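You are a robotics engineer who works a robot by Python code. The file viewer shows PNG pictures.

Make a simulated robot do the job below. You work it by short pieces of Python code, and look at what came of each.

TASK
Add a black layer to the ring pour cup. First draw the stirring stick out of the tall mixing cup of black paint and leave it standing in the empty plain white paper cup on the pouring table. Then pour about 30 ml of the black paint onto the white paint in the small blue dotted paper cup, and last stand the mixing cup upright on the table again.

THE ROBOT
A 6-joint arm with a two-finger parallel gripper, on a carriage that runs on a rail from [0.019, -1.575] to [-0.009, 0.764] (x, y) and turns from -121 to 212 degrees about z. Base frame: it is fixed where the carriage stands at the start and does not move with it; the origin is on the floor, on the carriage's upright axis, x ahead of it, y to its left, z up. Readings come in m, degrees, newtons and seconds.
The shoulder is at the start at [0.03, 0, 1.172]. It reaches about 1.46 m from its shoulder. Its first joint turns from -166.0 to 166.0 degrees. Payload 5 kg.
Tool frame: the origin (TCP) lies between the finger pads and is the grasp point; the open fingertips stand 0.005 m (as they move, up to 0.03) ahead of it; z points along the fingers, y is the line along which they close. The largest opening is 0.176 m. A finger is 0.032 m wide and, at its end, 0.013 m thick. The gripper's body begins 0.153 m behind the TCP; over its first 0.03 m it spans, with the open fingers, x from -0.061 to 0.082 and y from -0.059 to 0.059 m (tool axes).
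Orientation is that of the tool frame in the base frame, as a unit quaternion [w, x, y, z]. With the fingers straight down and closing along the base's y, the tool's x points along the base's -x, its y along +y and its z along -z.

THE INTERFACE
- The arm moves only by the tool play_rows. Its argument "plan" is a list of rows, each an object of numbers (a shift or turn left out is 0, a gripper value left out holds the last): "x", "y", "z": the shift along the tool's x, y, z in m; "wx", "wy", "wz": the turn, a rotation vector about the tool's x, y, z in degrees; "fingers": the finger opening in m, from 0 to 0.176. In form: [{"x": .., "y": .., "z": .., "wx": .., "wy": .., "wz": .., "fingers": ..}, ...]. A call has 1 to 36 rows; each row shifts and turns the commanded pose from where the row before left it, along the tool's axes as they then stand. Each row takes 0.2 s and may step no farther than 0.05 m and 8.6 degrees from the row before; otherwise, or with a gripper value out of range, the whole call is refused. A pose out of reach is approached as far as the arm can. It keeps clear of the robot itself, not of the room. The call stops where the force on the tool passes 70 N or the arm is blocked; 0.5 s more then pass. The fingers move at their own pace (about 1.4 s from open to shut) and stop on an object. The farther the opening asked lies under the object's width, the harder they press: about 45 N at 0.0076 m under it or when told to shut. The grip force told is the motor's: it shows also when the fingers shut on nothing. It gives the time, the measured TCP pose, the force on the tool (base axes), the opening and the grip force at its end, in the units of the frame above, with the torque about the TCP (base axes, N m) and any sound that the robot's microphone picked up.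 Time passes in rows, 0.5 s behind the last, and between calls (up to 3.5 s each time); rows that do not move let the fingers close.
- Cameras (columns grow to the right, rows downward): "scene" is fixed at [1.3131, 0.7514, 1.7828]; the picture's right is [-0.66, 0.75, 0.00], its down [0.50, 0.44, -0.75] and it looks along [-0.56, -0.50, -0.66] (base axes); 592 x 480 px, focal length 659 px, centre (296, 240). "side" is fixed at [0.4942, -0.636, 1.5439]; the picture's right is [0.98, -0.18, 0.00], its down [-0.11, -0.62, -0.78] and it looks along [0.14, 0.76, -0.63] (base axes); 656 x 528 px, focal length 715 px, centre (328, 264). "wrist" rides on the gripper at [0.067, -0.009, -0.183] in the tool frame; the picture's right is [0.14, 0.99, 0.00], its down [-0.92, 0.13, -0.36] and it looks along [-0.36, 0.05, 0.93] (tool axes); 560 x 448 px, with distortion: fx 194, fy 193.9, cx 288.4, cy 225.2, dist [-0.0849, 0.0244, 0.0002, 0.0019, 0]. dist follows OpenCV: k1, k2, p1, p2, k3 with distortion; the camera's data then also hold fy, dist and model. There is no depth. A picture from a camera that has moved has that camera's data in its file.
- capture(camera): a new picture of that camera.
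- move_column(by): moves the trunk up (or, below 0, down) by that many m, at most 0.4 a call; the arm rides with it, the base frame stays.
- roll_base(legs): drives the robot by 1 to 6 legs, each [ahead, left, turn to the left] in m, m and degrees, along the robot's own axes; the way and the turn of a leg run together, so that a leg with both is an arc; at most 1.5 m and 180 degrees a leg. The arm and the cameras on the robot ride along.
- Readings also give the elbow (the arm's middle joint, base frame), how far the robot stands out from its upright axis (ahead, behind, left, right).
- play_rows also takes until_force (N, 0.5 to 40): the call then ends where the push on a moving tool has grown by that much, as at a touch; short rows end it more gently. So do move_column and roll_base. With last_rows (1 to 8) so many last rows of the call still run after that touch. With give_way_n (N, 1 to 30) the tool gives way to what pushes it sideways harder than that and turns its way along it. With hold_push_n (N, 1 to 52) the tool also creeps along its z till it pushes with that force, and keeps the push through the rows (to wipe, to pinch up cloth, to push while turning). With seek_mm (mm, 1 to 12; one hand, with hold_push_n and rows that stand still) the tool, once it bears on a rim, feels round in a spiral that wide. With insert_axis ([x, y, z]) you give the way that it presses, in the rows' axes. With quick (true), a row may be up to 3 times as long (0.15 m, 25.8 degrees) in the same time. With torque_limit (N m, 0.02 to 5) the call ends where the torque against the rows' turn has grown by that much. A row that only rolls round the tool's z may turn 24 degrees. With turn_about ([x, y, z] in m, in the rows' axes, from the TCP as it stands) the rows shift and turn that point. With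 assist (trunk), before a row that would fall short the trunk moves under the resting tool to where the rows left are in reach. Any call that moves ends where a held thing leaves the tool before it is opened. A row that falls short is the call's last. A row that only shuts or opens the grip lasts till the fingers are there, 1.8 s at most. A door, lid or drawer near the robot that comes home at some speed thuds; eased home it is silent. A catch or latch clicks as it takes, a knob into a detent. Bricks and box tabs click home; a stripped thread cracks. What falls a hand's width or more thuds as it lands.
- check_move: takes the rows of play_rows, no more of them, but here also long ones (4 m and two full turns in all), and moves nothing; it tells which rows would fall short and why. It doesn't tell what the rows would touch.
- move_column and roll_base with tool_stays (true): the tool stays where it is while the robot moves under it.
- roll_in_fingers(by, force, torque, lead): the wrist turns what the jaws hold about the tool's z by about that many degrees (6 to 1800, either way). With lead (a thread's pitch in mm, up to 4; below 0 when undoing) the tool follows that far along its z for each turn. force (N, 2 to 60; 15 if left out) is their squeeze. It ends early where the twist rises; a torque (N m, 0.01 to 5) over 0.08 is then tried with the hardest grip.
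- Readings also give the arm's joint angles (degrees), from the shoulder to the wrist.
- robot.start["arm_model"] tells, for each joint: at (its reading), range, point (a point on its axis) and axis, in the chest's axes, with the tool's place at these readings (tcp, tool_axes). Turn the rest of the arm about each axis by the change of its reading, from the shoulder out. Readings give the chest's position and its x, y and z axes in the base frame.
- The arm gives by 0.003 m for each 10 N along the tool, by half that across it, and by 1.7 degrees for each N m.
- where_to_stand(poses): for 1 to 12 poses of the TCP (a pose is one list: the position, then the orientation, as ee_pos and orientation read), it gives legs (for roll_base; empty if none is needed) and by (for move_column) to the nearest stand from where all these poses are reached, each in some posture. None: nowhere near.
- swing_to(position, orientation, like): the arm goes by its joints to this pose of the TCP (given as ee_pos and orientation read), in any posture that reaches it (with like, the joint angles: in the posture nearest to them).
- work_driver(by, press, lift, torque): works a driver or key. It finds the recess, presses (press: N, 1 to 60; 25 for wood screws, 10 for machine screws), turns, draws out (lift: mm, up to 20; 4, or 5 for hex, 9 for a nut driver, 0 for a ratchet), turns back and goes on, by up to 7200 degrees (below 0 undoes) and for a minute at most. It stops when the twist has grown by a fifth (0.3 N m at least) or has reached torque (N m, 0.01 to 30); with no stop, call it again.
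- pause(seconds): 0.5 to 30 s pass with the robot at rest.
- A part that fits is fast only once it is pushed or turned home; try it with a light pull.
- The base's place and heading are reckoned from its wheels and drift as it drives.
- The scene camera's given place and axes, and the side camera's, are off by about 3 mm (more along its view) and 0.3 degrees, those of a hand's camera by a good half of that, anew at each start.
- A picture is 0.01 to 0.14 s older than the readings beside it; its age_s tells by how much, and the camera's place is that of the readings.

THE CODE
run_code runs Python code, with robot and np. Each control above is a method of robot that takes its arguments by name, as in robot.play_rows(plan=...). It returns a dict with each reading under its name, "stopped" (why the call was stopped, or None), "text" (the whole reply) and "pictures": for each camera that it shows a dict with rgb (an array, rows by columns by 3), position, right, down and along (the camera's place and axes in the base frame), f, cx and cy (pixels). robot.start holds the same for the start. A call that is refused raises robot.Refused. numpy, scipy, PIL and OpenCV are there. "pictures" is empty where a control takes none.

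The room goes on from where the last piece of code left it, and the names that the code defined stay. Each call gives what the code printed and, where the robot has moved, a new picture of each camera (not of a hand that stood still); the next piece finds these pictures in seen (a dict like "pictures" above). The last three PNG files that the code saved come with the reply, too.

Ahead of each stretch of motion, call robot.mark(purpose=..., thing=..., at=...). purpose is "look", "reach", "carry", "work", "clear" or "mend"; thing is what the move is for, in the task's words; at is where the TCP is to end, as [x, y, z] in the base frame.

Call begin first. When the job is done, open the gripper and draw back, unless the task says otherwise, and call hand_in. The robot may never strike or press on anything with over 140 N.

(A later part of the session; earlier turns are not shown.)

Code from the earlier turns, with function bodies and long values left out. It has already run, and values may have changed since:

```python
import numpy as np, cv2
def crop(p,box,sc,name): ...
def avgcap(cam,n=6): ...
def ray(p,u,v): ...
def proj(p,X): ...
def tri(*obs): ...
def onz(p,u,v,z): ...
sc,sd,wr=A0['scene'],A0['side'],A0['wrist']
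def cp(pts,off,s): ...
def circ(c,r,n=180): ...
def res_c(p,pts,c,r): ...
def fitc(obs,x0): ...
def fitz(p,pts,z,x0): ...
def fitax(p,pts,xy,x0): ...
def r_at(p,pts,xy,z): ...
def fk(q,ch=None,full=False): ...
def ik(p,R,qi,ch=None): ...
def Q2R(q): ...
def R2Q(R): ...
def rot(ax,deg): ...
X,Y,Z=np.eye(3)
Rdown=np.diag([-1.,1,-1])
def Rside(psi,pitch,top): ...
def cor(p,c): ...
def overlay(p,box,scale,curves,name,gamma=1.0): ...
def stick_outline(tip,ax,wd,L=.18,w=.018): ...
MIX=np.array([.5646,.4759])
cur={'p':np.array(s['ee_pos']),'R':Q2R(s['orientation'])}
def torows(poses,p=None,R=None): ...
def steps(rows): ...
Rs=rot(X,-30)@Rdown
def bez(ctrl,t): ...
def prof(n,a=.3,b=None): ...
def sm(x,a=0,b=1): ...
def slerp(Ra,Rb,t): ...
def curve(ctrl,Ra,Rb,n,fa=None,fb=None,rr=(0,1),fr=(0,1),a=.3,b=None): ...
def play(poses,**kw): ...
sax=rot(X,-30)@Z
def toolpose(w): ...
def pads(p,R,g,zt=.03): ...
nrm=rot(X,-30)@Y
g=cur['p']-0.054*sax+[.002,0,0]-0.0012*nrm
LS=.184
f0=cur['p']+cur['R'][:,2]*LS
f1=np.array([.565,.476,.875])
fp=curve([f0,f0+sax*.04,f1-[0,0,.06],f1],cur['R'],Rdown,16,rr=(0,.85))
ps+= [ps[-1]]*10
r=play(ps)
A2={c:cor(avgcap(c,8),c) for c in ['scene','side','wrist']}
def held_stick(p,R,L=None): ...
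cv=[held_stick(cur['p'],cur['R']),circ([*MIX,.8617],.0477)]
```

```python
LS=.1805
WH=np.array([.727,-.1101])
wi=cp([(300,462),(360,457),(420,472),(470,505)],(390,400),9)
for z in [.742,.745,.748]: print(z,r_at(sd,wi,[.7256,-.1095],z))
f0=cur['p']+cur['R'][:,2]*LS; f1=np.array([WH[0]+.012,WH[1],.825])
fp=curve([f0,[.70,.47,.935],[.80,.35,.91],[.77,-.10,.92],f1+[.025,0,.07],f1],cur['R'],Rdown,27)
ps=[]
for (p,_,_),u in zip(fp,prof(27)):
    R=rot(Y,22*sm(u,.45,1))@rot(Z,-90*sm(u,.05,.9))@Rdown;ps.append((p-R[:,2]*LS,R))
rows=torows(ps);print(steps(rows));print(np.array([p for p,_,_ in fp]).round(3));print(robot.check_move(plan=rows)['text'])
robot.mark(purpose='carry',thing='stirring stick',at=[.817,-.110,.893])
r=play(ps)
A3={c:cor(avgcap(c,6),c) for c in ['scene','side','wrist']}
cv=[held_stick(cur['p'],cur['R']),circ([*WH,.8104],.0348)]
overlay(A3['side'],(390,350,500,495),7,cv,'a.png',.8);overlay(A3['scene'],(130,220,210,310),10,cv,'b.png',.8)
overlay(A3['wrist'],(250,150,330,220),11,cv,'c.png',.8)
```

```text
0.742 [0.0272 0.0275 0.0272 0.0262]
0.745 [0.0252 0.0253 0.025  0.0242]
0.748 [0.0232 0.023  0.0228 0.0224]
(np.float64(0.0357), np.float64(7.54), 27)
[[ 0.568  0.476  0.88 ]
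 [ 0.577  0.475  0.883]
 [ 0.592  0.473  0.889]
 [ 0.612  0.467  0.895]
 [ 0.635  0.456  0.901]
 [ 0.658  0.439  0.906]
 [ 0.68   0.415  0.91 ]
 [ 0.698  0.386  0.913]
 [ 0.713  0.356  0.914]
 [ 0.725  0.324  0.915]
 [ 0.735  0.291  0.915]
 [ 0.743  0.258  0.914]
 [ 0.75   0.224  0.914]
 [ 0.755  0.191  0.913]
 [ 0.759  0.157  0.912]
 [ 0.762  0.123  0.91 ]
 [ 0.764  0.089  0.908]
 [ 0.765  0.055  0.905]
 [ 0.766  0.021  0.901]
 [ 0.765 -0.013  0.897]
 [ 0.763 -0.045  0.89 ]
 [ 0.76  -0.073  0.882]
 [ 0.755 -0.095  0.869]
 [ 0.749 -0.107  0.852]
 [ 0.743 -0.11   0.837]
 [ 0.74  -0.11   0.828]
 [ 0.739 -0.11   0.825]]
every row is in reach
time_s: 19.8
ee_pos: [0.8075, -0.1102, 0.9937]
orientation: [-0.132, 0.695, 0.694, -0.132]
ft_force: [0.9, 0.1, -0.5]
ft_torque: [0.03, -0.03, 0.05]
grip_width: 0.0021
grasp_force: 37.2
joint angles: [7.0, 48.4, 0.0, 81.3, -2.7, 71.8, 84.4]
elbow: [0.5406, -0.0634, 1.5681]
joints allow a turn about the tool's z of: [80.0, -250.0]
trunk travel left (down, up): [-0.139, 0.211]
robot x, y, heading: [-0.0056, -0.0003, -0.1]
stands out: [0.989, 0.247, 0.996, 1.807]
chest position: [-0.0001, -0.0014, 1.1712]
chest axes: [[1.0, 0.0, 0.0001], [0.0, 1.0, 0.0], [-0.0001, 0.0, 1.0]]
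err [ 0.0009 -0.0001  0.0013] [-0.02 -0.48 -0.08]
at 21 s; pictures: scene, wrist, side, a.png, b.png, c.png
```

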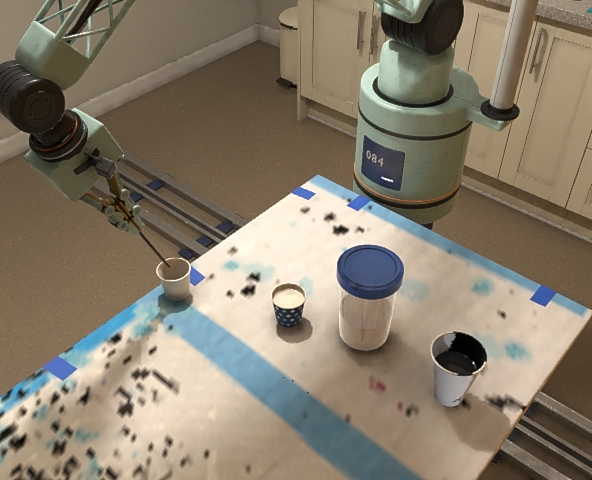

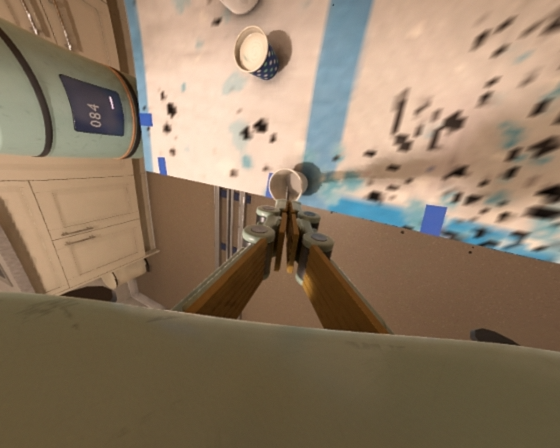

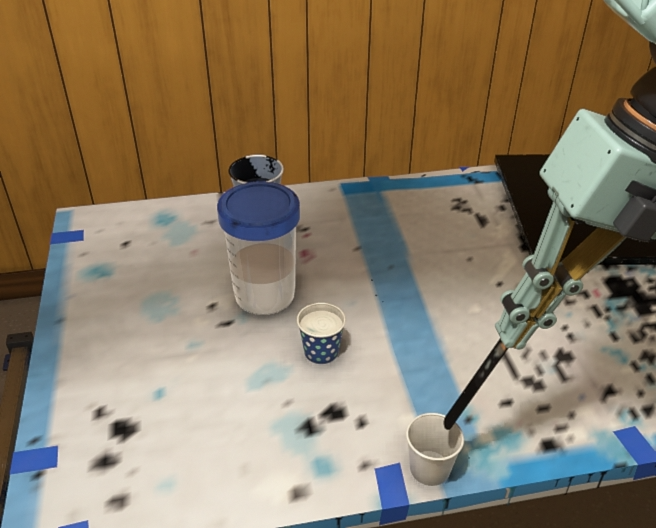

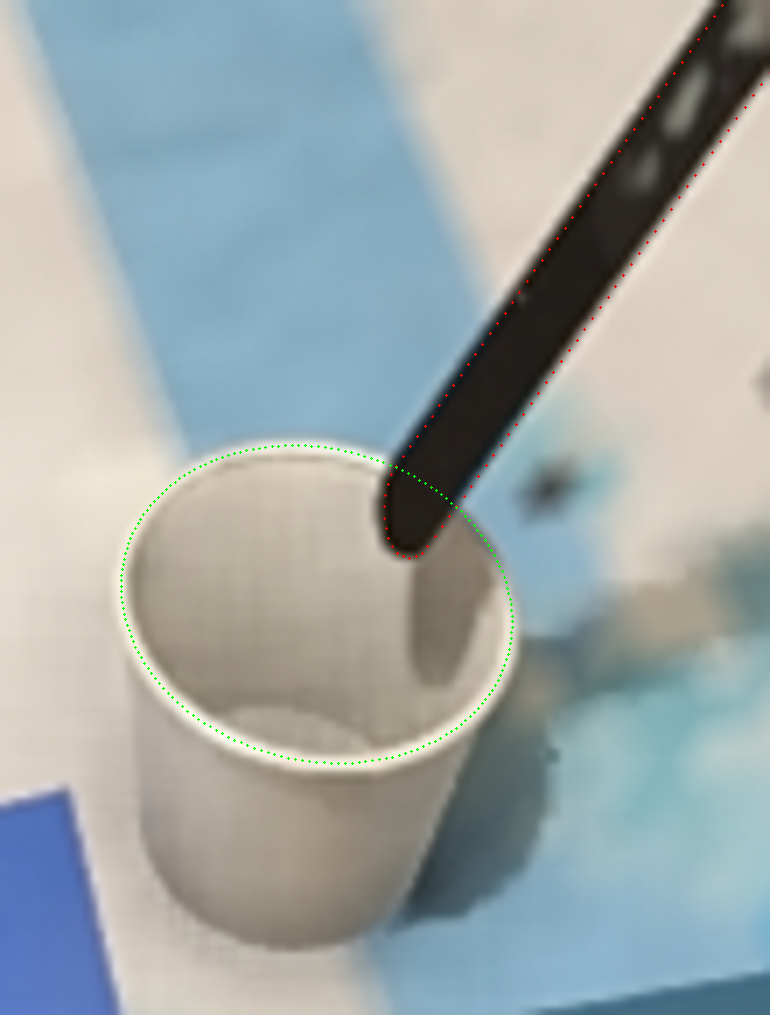

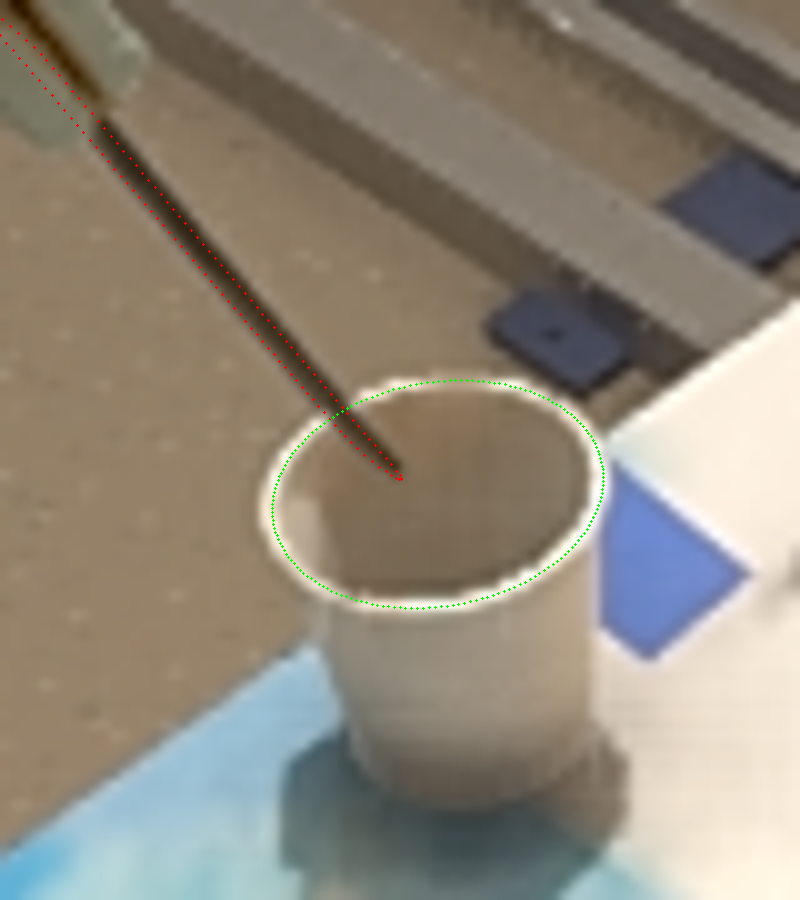

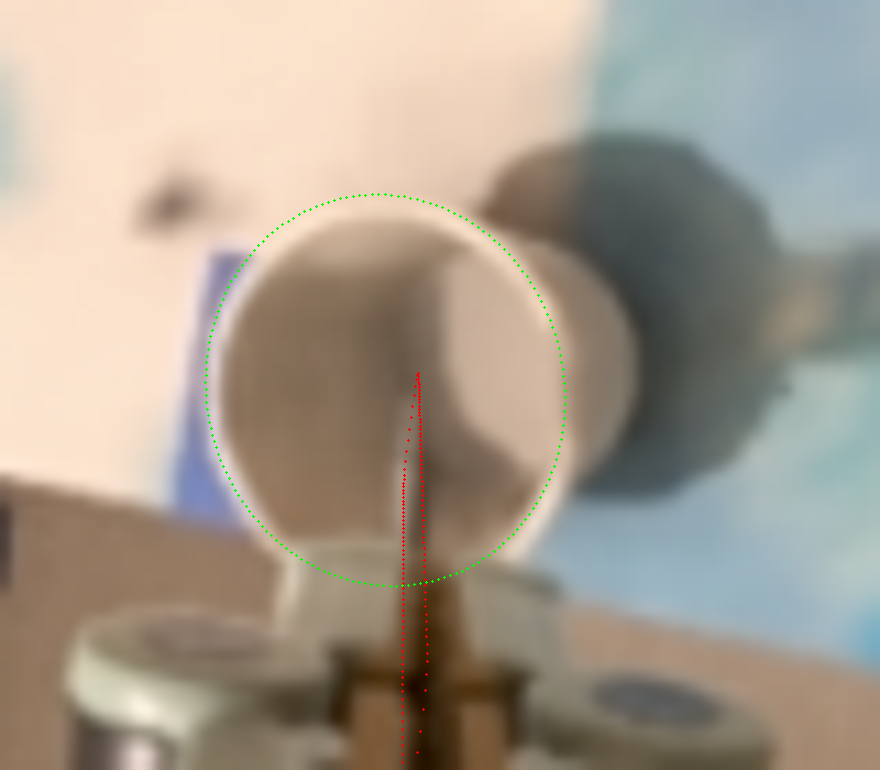

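```python
f0=cur['p']+cur['R'][:,2]*LS; f1=np.array([WH[0]-.0195,WH[1]-.0003,.7455])
Rw=rot(Y,37.5)@rot(Z,-90)@Rdown
fp=curve([f0,f1],cur['R'],Rw,10,a=.25,b=.5)
ps=[(p-R[:,2]*LS,R) for p,R,_ in fp];print(steps(torows(ps)))
robot.mark(purpose='carry',thing='stirring stick',at=list(ps[-1][0]))
r=play(ps)
A3={c:cor(avgcap(c,6),c) for c in ['scene','side','wrist']}
cv=[held_stick(cur['p'],cur['R']),circ([*WH,.8104],.0348)]
overlay(A3['side'],(390,360,520,495),7,cv,'a.png',.8);overlay(A3['scene'],(120,220,210,310),10,cv,'b.png',.8)
overlay(A3['wrist'],(240,150,330,240),10,cv,'c.png',.8)
```

```text
(np.float64(0.0164), np.float64(3.16), 10)
time_s: 23.3
ee_pos: [0.819, -0.1102, 0.891]
orientation: [-0.225, 0.67, 0.67, -0.227]
ft_force: [-0.4, -0.4, 0.0]
ft_torque: [0.0, -0.02, 0.01]
grip_width: 0.0021
grasp_force: 37.1
joint angles: [6.3, 64.0, 0.0, 65.0, -4.0, 88.2, 85.1]
elbow: [0.6308, -0.0646, 1.4184]
joints allow a turn about the tool's z of: [80.0, -250.0]
trunk travel left (down, up): [-0.139, 0.211]
robot x, y, heading: [-0.0056, -0.0003, -0.1]
stands out: [1.08, 0.247, 0.996, 1.807]
chest position: [0.0001, -0.0014, 1.1711]
chest axes: [[1.0, 0.0, 0.0], [0.0, 1.0, 0.0], [0.0, 0.0, 1.0]]
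err [0.0016 0.0002 0.0023] [-0.15 -0.22  0.05]
at 24 s; pictures: scene, wrist, side, a.png, b.png, c.png
```

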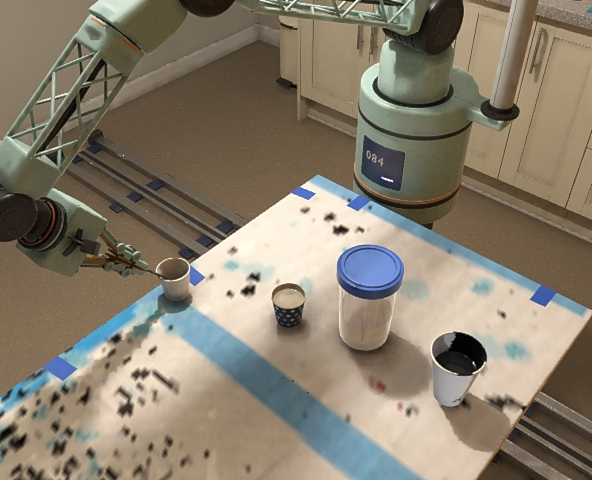

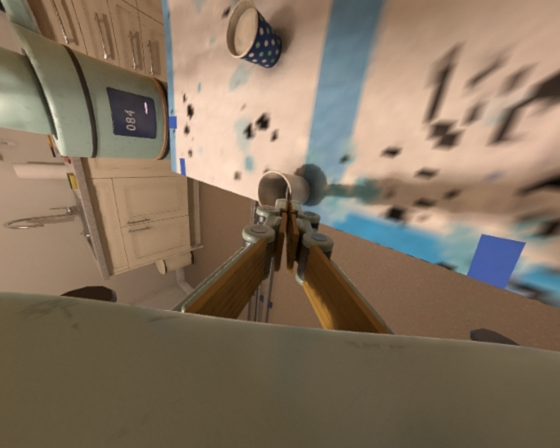

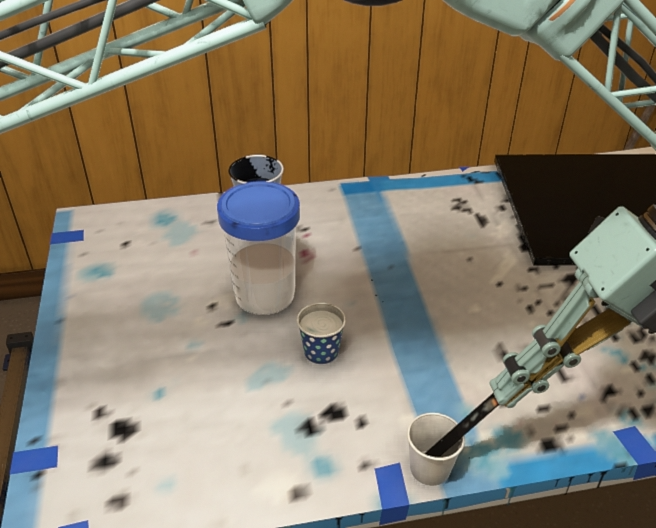

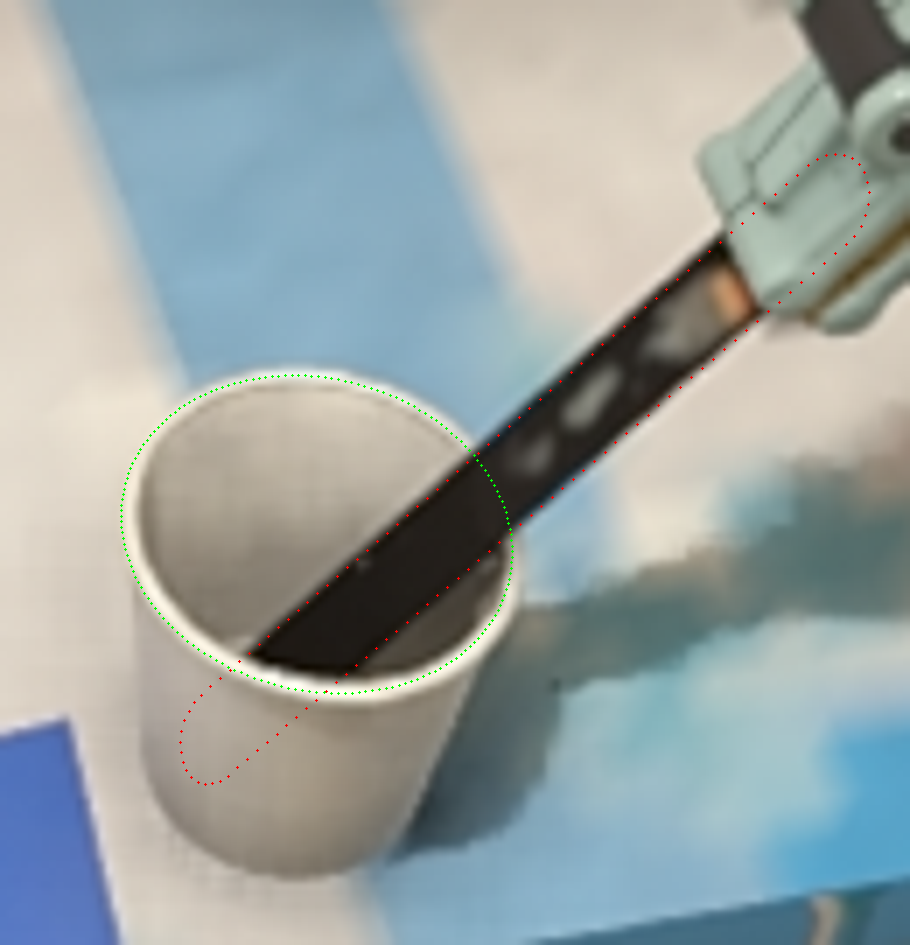

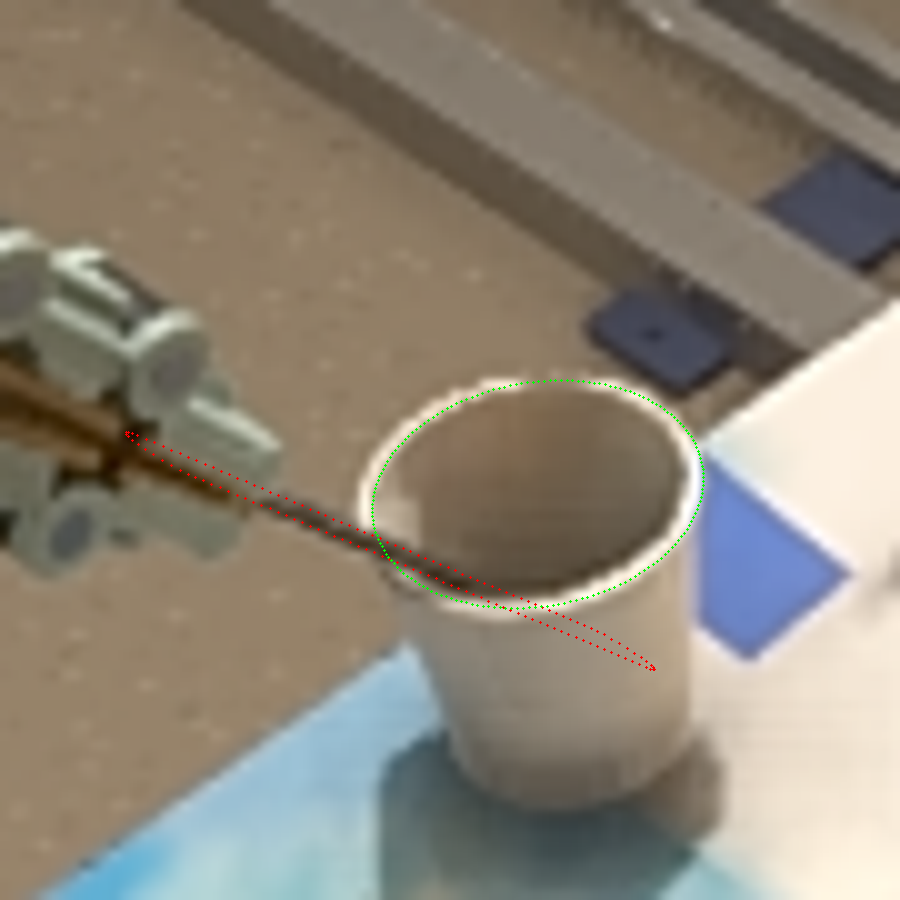

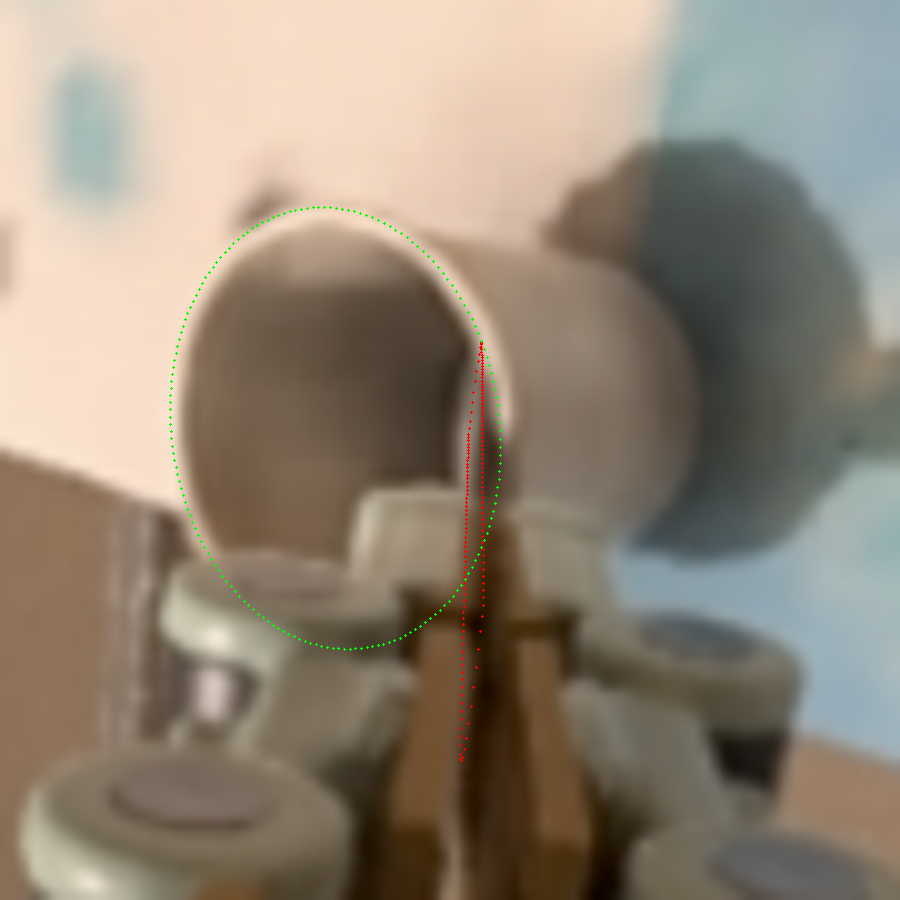

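```python
robot.mark(purpose='clear',thing='stirring stick',at=list(cur['p']-cur['R'][:,2]*.06))
r=play([(cur['p'],cur['R'],f) for f in (.013,.022,.034)])
A3={c:cor(avgcap(c,6),c) for c in ['scene','side','wrist']}
cv=[held_stick(cur['p'],cur['R']),circ([*WH,.8104],.0348)]
overlay(A3['side'],(390,360,520,495),7,cv,'a.png',.8);overlay(A3['scene'],(120,220,210,310),10,cv,'b.png',.8)
overlay(A3['wrist'],(240,150,330,240),10,cv,'c.png',.8)
```

```text
time_s: 25.5
ee_pos: [0.8188, -0.1102, 0.8913]
orientation: [-0.225, 0.67, 0.67, -0.227]
ft_force: [0.3, -0.1, -0.2]
mean force: [0.21, -0.05, 0.46]
ft_torque: [0.0, 0.02, -0.03]
grip_width: 0.034
grasp_force: 0.1
joint angles: [6.3, 64.0, 0.0, 65.0, -4.0, 88.1, 85.1]
elbow: [0.6308, -0.0646, 1.4184]
joints allow a turn about the tool's z of: [80.0, -250.0]
trunk travel left (down, up): [-0.139, 0.211]
robot x, y, heading: [-0.0056, -0.0003, -0.1]
stands out: [1.08, 0.247, 0.996, 1.807]
chest position: [0.0, -0.0014, 1.1711]
chest axes: [[1.0, 0.0, 0.0], [0.0, 1.0, 0.0], [0.0, 0.0, 1.0]]
err [0.0014 0.0002 0.0026] [-0.15 -0.22  0.05]
at 27 s; pictures: scene, wrist, side, a.png, b.png, c.png
```

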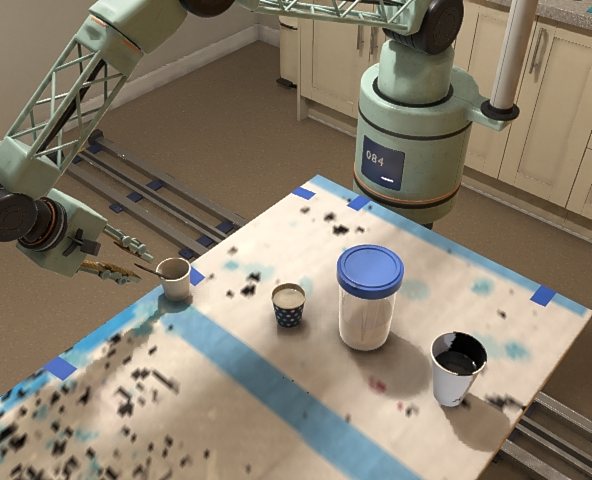

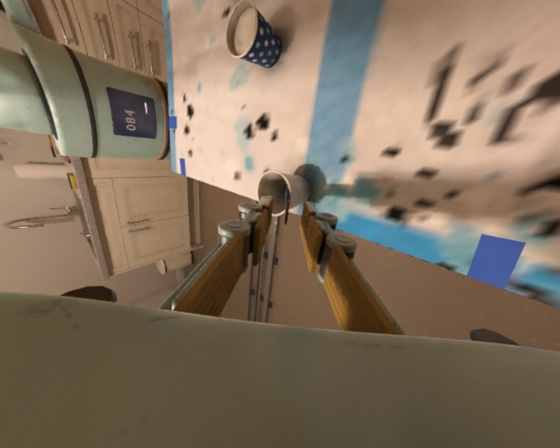

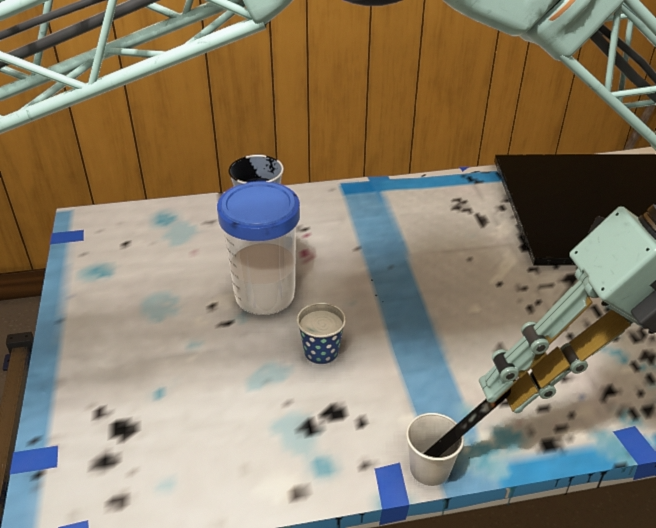

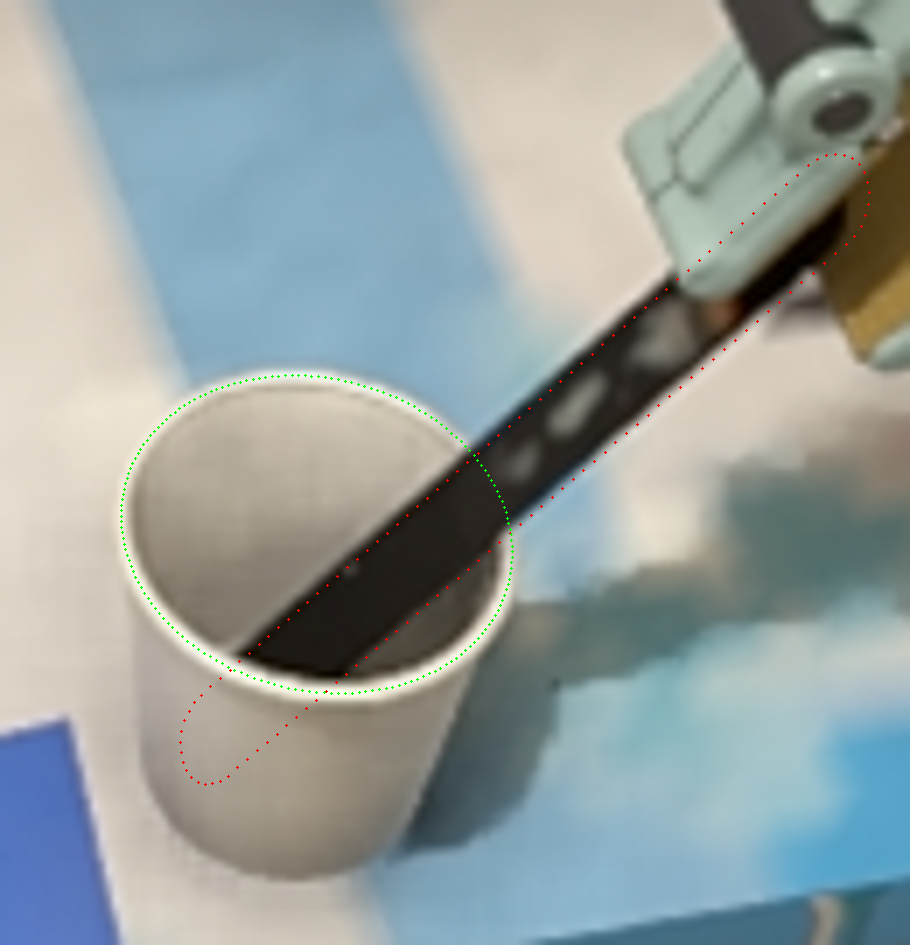

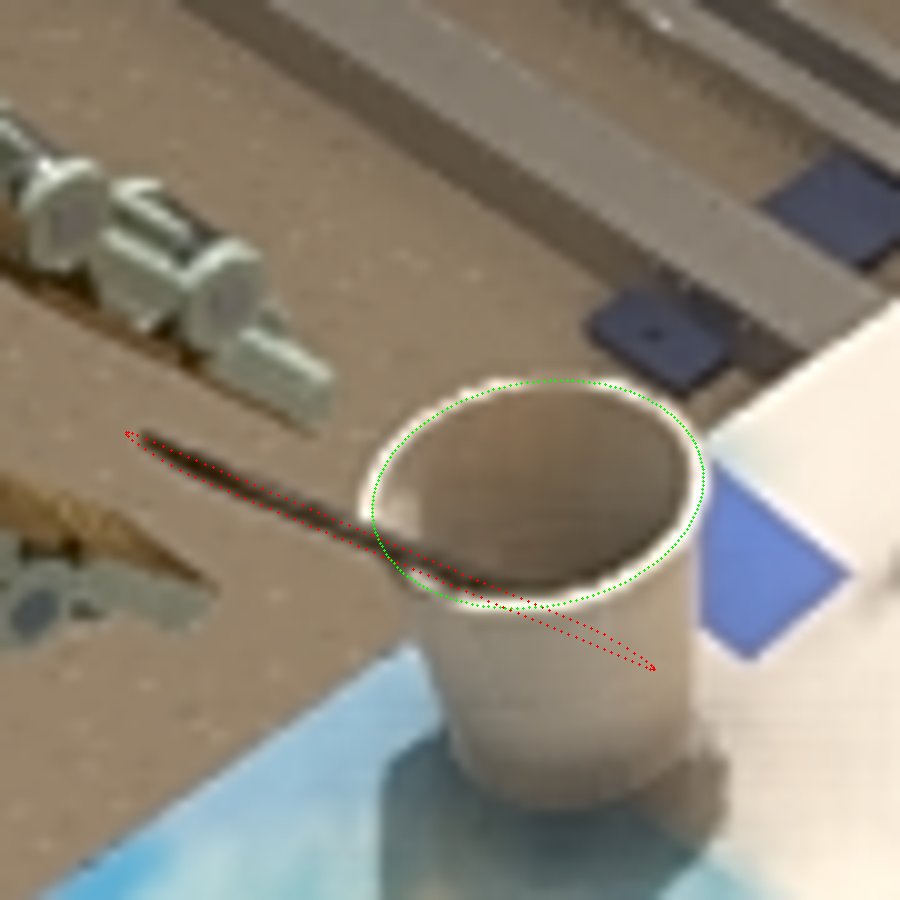

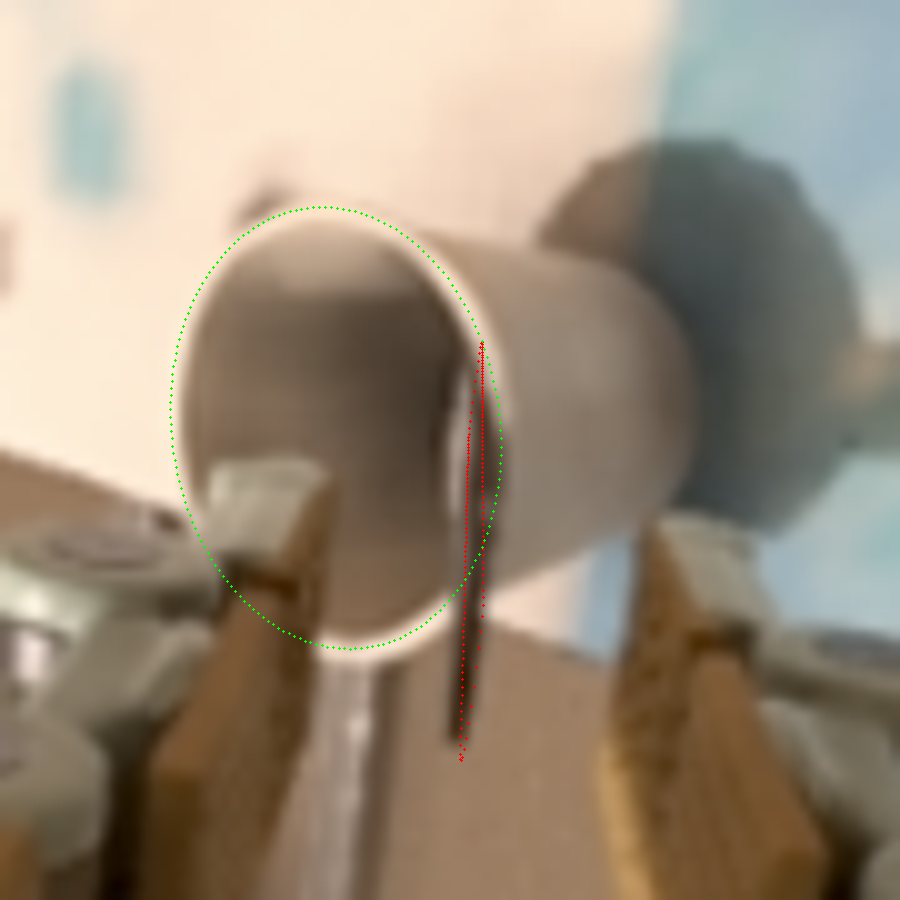

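```python
BL=np.array([.6219,.1241]);ZT=.7415;ZB=.8095;ZM=.8625
def box(x,y,z,d=.004):
    g=np.meshgrid(*[np.linspace(a,b,max(2,int(abs(b-a)/d)+1)) for a,b in (x,y,z)]);return np.stack([a.ravel() for a in g],1)
def hand_pts(g):
    o=[]
    for sg in (-1,1):
        h=g/2
        o+=[box((-.016,.016),(sg*h,sg*(h+.013)),(-.012,.025)),box((-.02,.02),(sg*h,sg*(h+.026)),(-.026,-.003)),box((-.017,.017),(sg*h,sg*(h+.024)),(-.06,-.02)),box((-.021,.021),(sg*h,sg*(h+.03)),(-.075,-.048)),box((-.017,.017),(sg*.02,sg*(h+.025)),(-.153,-.075),.008)]
    o+=[box((-.065,.082),(-.065,.065),(-.26,-.153),.01),box((-.07,.07),(-.07,.07),(-.40,-.26),.01),box((.06,.11),(-.03,.02),(-.22,-.17),.01)]
    return np.concatenate(o)
def cone(r0,r1,z0,z1,n=25): return np.concatenate([circ([0,0,z0+(z1-z0)*t],r0+(r1-r0)*t,90) for t in np.linspace(0,1,n)])
from scipy.spatial import cKDTree as KD
mixpts=np.concatenate([cone(.030,.047,ZT,ZM),circ([0,0,ZM-.002],.0495)])-[0,0,ZM]   # cup frame: origin rim centre
obst={'blue':KD(np.concatenate([cone(.0265,.035,ZT,ZB+.001),circ([0,0,ZB],.0365)])+[*BL,0]),'jar':KD(np.concatenate([cone(.05,.058,ZT,.91),cone(.063,.063,.905,.935,6)])+[.55,.267,0]),
 'white':KD(np.concatenate([cone(.0265,.036,ZT,.811)+[*WH,0],held_stick(cur['p'],cur['R'])]))}
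def vol(th,r0=.0293,r1=.046,H=.118):
    z=(np.arange(600)+.5)/600*H;r=r0+(r1-r0)*z/H
    x0=r1-(H-z)/np.tan(np.radians(th));c=np.clip(x0/r,-1,1)
    return ((r*r*(np.arccos(c)-c*np.sqrt(1-c*c))).sum()*H/600)*1e6
def volup(d,r0=.0293,r1=.046,H=.118):
    h=H-d;r=r0+(r1-r0)*h/H;return np.pi/3*h*(r0*r0+r0*r+r*r)*1e6
print([(t,round(vol(t))) for t in range(40,62,2)],[(d,round(volup(d))) for d in (.042,.044,.046)])
for pitch in [25,30]:
  for zc in [.792,.80]:
    Rg=Rside(0,pitch,True);pg=np.array([0,0,zc-ZM])-Rg[:,2]*.010
    hp=hand_pts(.078)@Rg.T+pg
    for th in [40,48,56]:
        Rc=rot(Z,155)@rot(X,th);pd=rot(Z,155)@-Y;lip=np.r_[BL,ZB+.028]-pd*.012
        oc=lip-Rc@np.array([0,-.0477,0]);H_=hp@Rc.T+oc;M_=mixpts@Rc.T+oc
        print(pitch,zc,th,'hand',{k:round(t.query(H_)[0].min(),3) for k,t in obst.items()},round(H_[:,2].min()-ZT,3),'cup',{k:round(t.query(M_)[0].min(),3) for k,t in obst.items()},round(M_[:,2].min()-ZT,3))
```

```text
[(40, 317), (42, 304), (44, 291), (46, 276), (48, 262), (50, 246), (52, 230), (54, 212), (56, 194), (58, 175), (60, 155)] [(0.042, 289), (0.044, 279), (0.046, 270)]
25 0.792 40 hand {'blue': np.float64(0.001), 'jar': np.float64(0.129), 'white': np.float64(0.015)} 0.021 cup {'blue': np.float64(0.005), 'jar': np.float64(0.097), 'white': np.float64(0.134)} 0.015
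25 0.792 48 hand {'blue': np.float64(0.002), 'jar': np.float64(0.134), 'white': np.float64(0.032)} 0.028 cup {'blue': np.float64(0.01), 'jar': np.float64(0.096), 'white': np.float64(0.132)} 0.028
25 0.792 56 hand {'blue': np.float64(0.006), 'jar': np.float64(0.138), 'white': np.float64(0.046)} 0.035 cup {'blue': np.float64(0.015), 'jar': np.float64(0.095), 'white': np.float64(0.131)} 0.043
25 0.8 40 hand {'blue': np.float64(0.0), 'jar': np.float64(0.125), 'white': np.float64(0.023)} 0.027 cup {'blue': np.float64(0.005), 'jar': np.float64(0.097), 'white': np.float64(0.134)} 0.015
25 0.8 48 hand {'blue': np.float64(0.001), 'jar': np.float64(0.129), 'white': np.float64(0.04)} 0.033 cup {'blue': np.float64(0.01), 'jar': np.float64(0.096), 'white': np.float64(0.132)} 0.028
25 0.8 56 hand {'blue': np.float64(0.0), 'jar': np.float64(0.133), 'white': np.float64(0.053)} 0.04 cup {'blue': np.float64(0.015), 'jar': np.float64(0.095), 'white': np.float64(0.131)} 0.043
30 0.792 40 hand {'blue': np.float64(0.001), 'jar': np.float64(0.128), 'white': np.float64(0.039)} 0.023 cup {'blue': np.float64(0.005), 'jar': np.float64(0.097), 'white': np.float64(0.134)} 0.015
30 0.792 48 hand {'blue': np.float64(0.001), 'jar': np.float64(0.132), 'white': np.float64(0.054)} 0.029 cup {'blue': np.float64(0.01), 'jar': np.float64(0.096), 'white': np.float64(0.132)} 0.028
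30 0.792 56 hand {'blue': np.float64(0.004), 'jar': np.float64(0.136), 'white': np.float64(0.067)} 0.036 cup {'blue': np.float64(0.015), 'jar': np.float64(0.095), 'white': np.float64(0.131)} 0.043
30 0.8 40 hand {'blue': np.float64(0.0), 'jar': np.float64(0.124), 'white': np.float64(0.047)} 0.029 cup {'blue': np.float64(0.005), 'jar': np.float64(0.097), 'white': np.float64(0.134)} 0.015
30 0.8 48 hand {'blue': np.float64(0.0), 'jar': np.float64(0.128), 'white': np.float64(0.061)} 0.034 cup {'blue': np.float64(0.01), 'jar': np.float64(0.096), 'white': np.float64(0.132)} 0.028
30 0.8 56 hand {'blue': np.float64(0.001), 'jar': np.float64(0.131), 'white': np.float64(0.074)} 0.041 cup {'blue': np.float64(0.015), 'jar': np.float64(0.095), 'white': np.float64(0.131)} 0.043
at 27 s; pictures: none, as the robot has not moved
```

```python
for pitch in [25,30]:
 for zc in [.780,.787]:
  for dep in [.010,.016]:
   for be in [0,20,35]:
    Rg=Rside(0,pitch,True);pg=np.array([0,0,zc-ZM])-Rg[:,2]*dep
    hp=hand_pts(.076)@Rg.T+pg;out=[]
    for th in [42,47,53]:
        dl=rot(Z,be)@-Y
        Rc=rot(Z,152)@rot(np.cross(Z,dl),th);pd=rot(Z,152)@dl;lip=np.r_[BL,ZB+.030]-pd*.013
        oc=lip-Rc@(dl*.0477);H_=hp@Rc.T+oc;M_=mixpts@Rc.T+oc
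        out.append([obst['blue'].query(H_)[0].min(),obst['white'].query(H_)[0].min(),obst['blue'].query(M_)[0].min()])
    print(pitch,zc,dep,be,(np.array(out).T*1000).round().tolist(),'table at grasp',round(hp[:,2].min()+ZM-ZT,3))
```

```text
25 0.78 0.01 0 [[7.0, 11.0, 15.0], [3.0, 9.0, 18.0], [9.0, 12.0, 16.0]] table at grasp 0.018
25 0.78 0.01 20 [[18.0, 22.0, 26.0], [47.0, 59.0, 72.0], [9.0, 12.0, 16.0]] table at grasp 0.018
25 0.78 0.01 35 [[28.0, 33.0, 35.0], [67.0, 80.0, 94.0], [9.0, 12.0, 16.0]] table at grasp 0.018
25 0.78 0.016 0 [[7.0, 11.0, 15.0], [2.0, 11.0, 21.0], [9.0, 12.0, 16.0]] table at grasp 0.02
25 0.78 0.016 20 [[20.0, 23.0, 26.0], [47.0, 59.0, 71.0], [9.0, 12.0, 16.0]] table at grasp 0.02
25 0.78 0.016 35 [[30.0, 33.0, 37.0], [67.0, 80.0, 95.0], [9.0, 12.0, 16.0]] table at grasp 0.02
25 0.787 0.01 0 [[2.0, 6.0, 9.0], [8.0, 15.0, 25.0], [9.0, 12.0, 16.0]] table at grasp 0.025
25 0.787 0.01 20 [[14.0, 17.0, 20.0], [54.0, 65.0, 78.0], [9.0, 12.0, 16.0]] table at grasp 0.025
25 0.787 0.01 35 [[23.0, 27.0, 30.0], [73.0, 86.0, 100.0], [9.0, 12.0, 16.0]] table at grasp 0.025
25 0.787 0.016 0 [[2.0, 6.0, 10.0], [9.0, 18.0, 28.0], [9.0, 12.0, 16.0]] table at grasp 0.027
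25 0.787 0.016 20 [[16.0, 19.0, 20.0], [54.0, 65.0, 78.0], [9.0, 12.0, 16.0]] table at grasp 0.027
25 0.787 0.016 35 [[24.0, 28.0, 31.0], [73.0, 86.0, 101.0], [9.0, 12.0, 16.0]] table at grasp 0.027
30 0.78 0.01 0 [[5.0, 9.0, 13.0], [25.0, 33.0, 43.0], [9.0, 12.0, 16.0]] table at grasp 0.017
30 0.78 0.01 20 [[17.0, 20.0, 24.0], [66.0, 77.0, 89.0], [9.0, 12.0, 16.0]] table at grasp 0.017
30 0.78 0.01 35 [[29.0, 31.0, 33.0], [82.0, 94.0, 105.0], [9.0, 12.0, 16.0]] table at grasp 0.017
30 0.78 0.016 0 [[5.0, 9.0, 13.0], [26.0, 35.0, 45.0], [9.0, 12.0, 16.0]] table at grasp 0.02
30 0.78 0.016 20 [[18.0, 21.0, 25.0], [66.0, 77.0, 89.0], [9.0, 12.0, 16.0]] table at grasp 0.02
30 0.78 0.016 35 [[30.0, 32.0, 34.0], [82.0, 95.0, 105.0], [9.0, 12.0, 16.0]] table at grasp 0.02
30 0.787 0.01 0 [[1.0, 4.0, 7.0], [31.0, 39.0, 50.0], [9.0, 12.0, 16.0]] table at grasp 0.024
30 0.787 0.01 20 [[12.0, 15.0, 19.0], [72.0, 83.0, 95.0], [9.0, 12.0, 16.0]] table at grasp 0.024
30 0.787 0.01 35 [[24.0, 26.0, 28.0], [88.0, 101.0, 111.0], [9.0, 12.0, 16.0]] table at grasp 0.024
30 0.787 0.016 0 [[1.0, 4.0, 7.0], [33.0, 42.0, 51.0], [9.0, 12.0, 16.0]] table at grasp 0.027
30 0.787 0.016 20 [[14.0, 16.0, 19.0], [72.0, 83.0, 95.0], [9.0, 12.0, 16.0]] table at grasp 0.027
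30 0.787 0.016 35 [[25.0, 27.0, 30.0], [88.0, 101.0, 111.0], [9.0, 12.0, 16.0]] table at grasp 0.027
at 27 s; pictures: none, as the robot has not moved
```

```python
b=cur['p']-cur['R'][:,2]*.055
robot.mark(purpose='clear',thing='stirring stick',at=list(b))
r=play(curve([cur['p'],b],cur['R'],cur['R'],4))
Rg=Rside(160,25,True);pg=np.r_[MIX,.784]-Rg[:,2]*.011
pre=pg-Rg[:,2]*.085
ps=curve([cur['p'],cur['p']+[.03,.10,.04],pre-Rg[:,2]*.15,pre],cur['R'],Rg,21,rr=(.03,.93))
ps=[(p,R,.125 if i>=6 else None) for i,(p,R,_) in enumerate(ps)]
rows=torows(ps);print(steps(rows));print(robot.check_move(plan=rows)['text'])
cl=np.array([[t.query(hand_pts(.125 if i>=6 else .034)@R.T+p)[0].min() for t in obst.values()] for i,(p,R,_) in enumerate(ps)]);print(cl.min(0))
assert cl.min()>.02 and steps(rows)[1]<8.6
robot.mark(purpose='reach',thing='mixing cup of black paint',at=list(pg))
r=play(ps)
```

```text
time_s: 27.8
ee_pos: [0.8529, -0.111, 0.9341]
orientation: [-0.225, 0.67, 0.67, -0.226]
ft_force: [-0.1, -0.7, -0.7]
ft_torque: [-0.03, 0.02, -0.02]
grip_width: 0.034
grasp_force: 0.0
joint angles: [6.1, 64.7, 0.0, 57.1, -3.9, 95.3, 84.7]
elbow: [0.6312, -0.0639, 1.4087]
joints allow a turn about the tool's z of: [80.0, -250.0]
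trunk travel left (down, up): [-0.139, 0.211]
robot x, y, heading: [-0.0056, -0.0003, -0.1]
stands out: [1.111, 0.247, 0.996, 1.807]
chest position: [0.0, -0.0014, 1.1711]
chest axes: [[1.0, 0.0, 0.0], [0.0, 1.0, 0.0], [0.0, 0.0, 1.0]]
err [ 0.002  -0.0006  0.0018] [-0.08 -0.3   0.03]
(np.float64(0.0385), np.float64(8.31), 21)
every row is in reach
[0.1283 0.0603 0.0366]
time_s: 32.5
ee_pos: [0.6477, 0.4464, 0.8264]
orientation: [-0.528, 0.148, 0.831, 0.092]
ft_force: [0.2, 0.5, -0.3]
ft_torque: [-0.03, 0.04, 0.02]
grip_width: 0.1247
grasp_force: 0.1
joint angles: [-20.9, 73.9, 0.0, 67.8, 36.5, 95.1, 24.2]
elbow: [0.6265, 0.2267, 1.3077]
joints allow a turn about the tool's z of: [140.0, -190.0]
trunk travel left (down, up): [-0.139, 0.211]
robot x, y, heading: [-0.0056, -0.0003, -0.1]
stands out: [0.993, 0.247, 0.996, 1.807]
chest position: [0.0, -0.0014, 1.1711]
chest axes: [[1.0, 0.0, 0.0], [0.0, 1.0, 0.0], [0.0, 0.0, 1.0]]
err [0.0013 0.0003 0.0018] [-0.24 -0.1  -0.07]
at 32 s; pictures: scene, wrist, side
```

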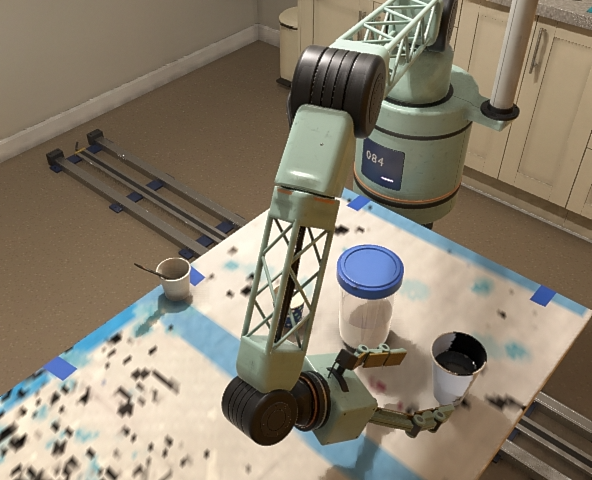

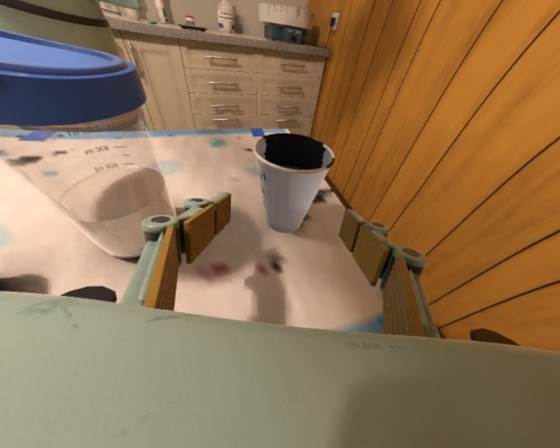

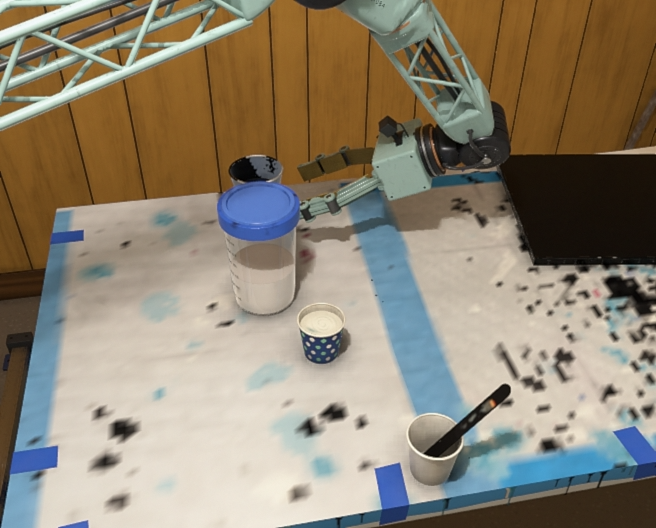

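```python
A4={c:cor(avgcap(c,8),c) for c in ['scene','side','wrist']}
def wfix(w):
    w=dict(w);w['cx']+=0.0;return w
w=A4['wrist'];pm,Rm=toolpose(w);print(pm,cur['p'])
cv=[circ([*MIX,.8617],.0477),circ([*MIX,ZT],.030),circ([*MIX,.803],.0387),pads(pm,Rm,.1247,.018)]
overlay(w,(200,115,380,255),6,cv,'a.png',.8)
cv[3]=pads(np.array(r['ee_pos']),cur['R'],.1247,.018)
overlay(A4['scene'],(370,320,500,440),8,cv,'b.png',.8)
overlay(A4['side'],(285,290,360,375),12,[circ([*BL,.8091],.035)],'c.png',1)
```

```text
[0.6458 0.4472 0.8272] [0.6464 0.4461 0.8246]
at 37 s; pictures: a.png, b.png, c.png
```

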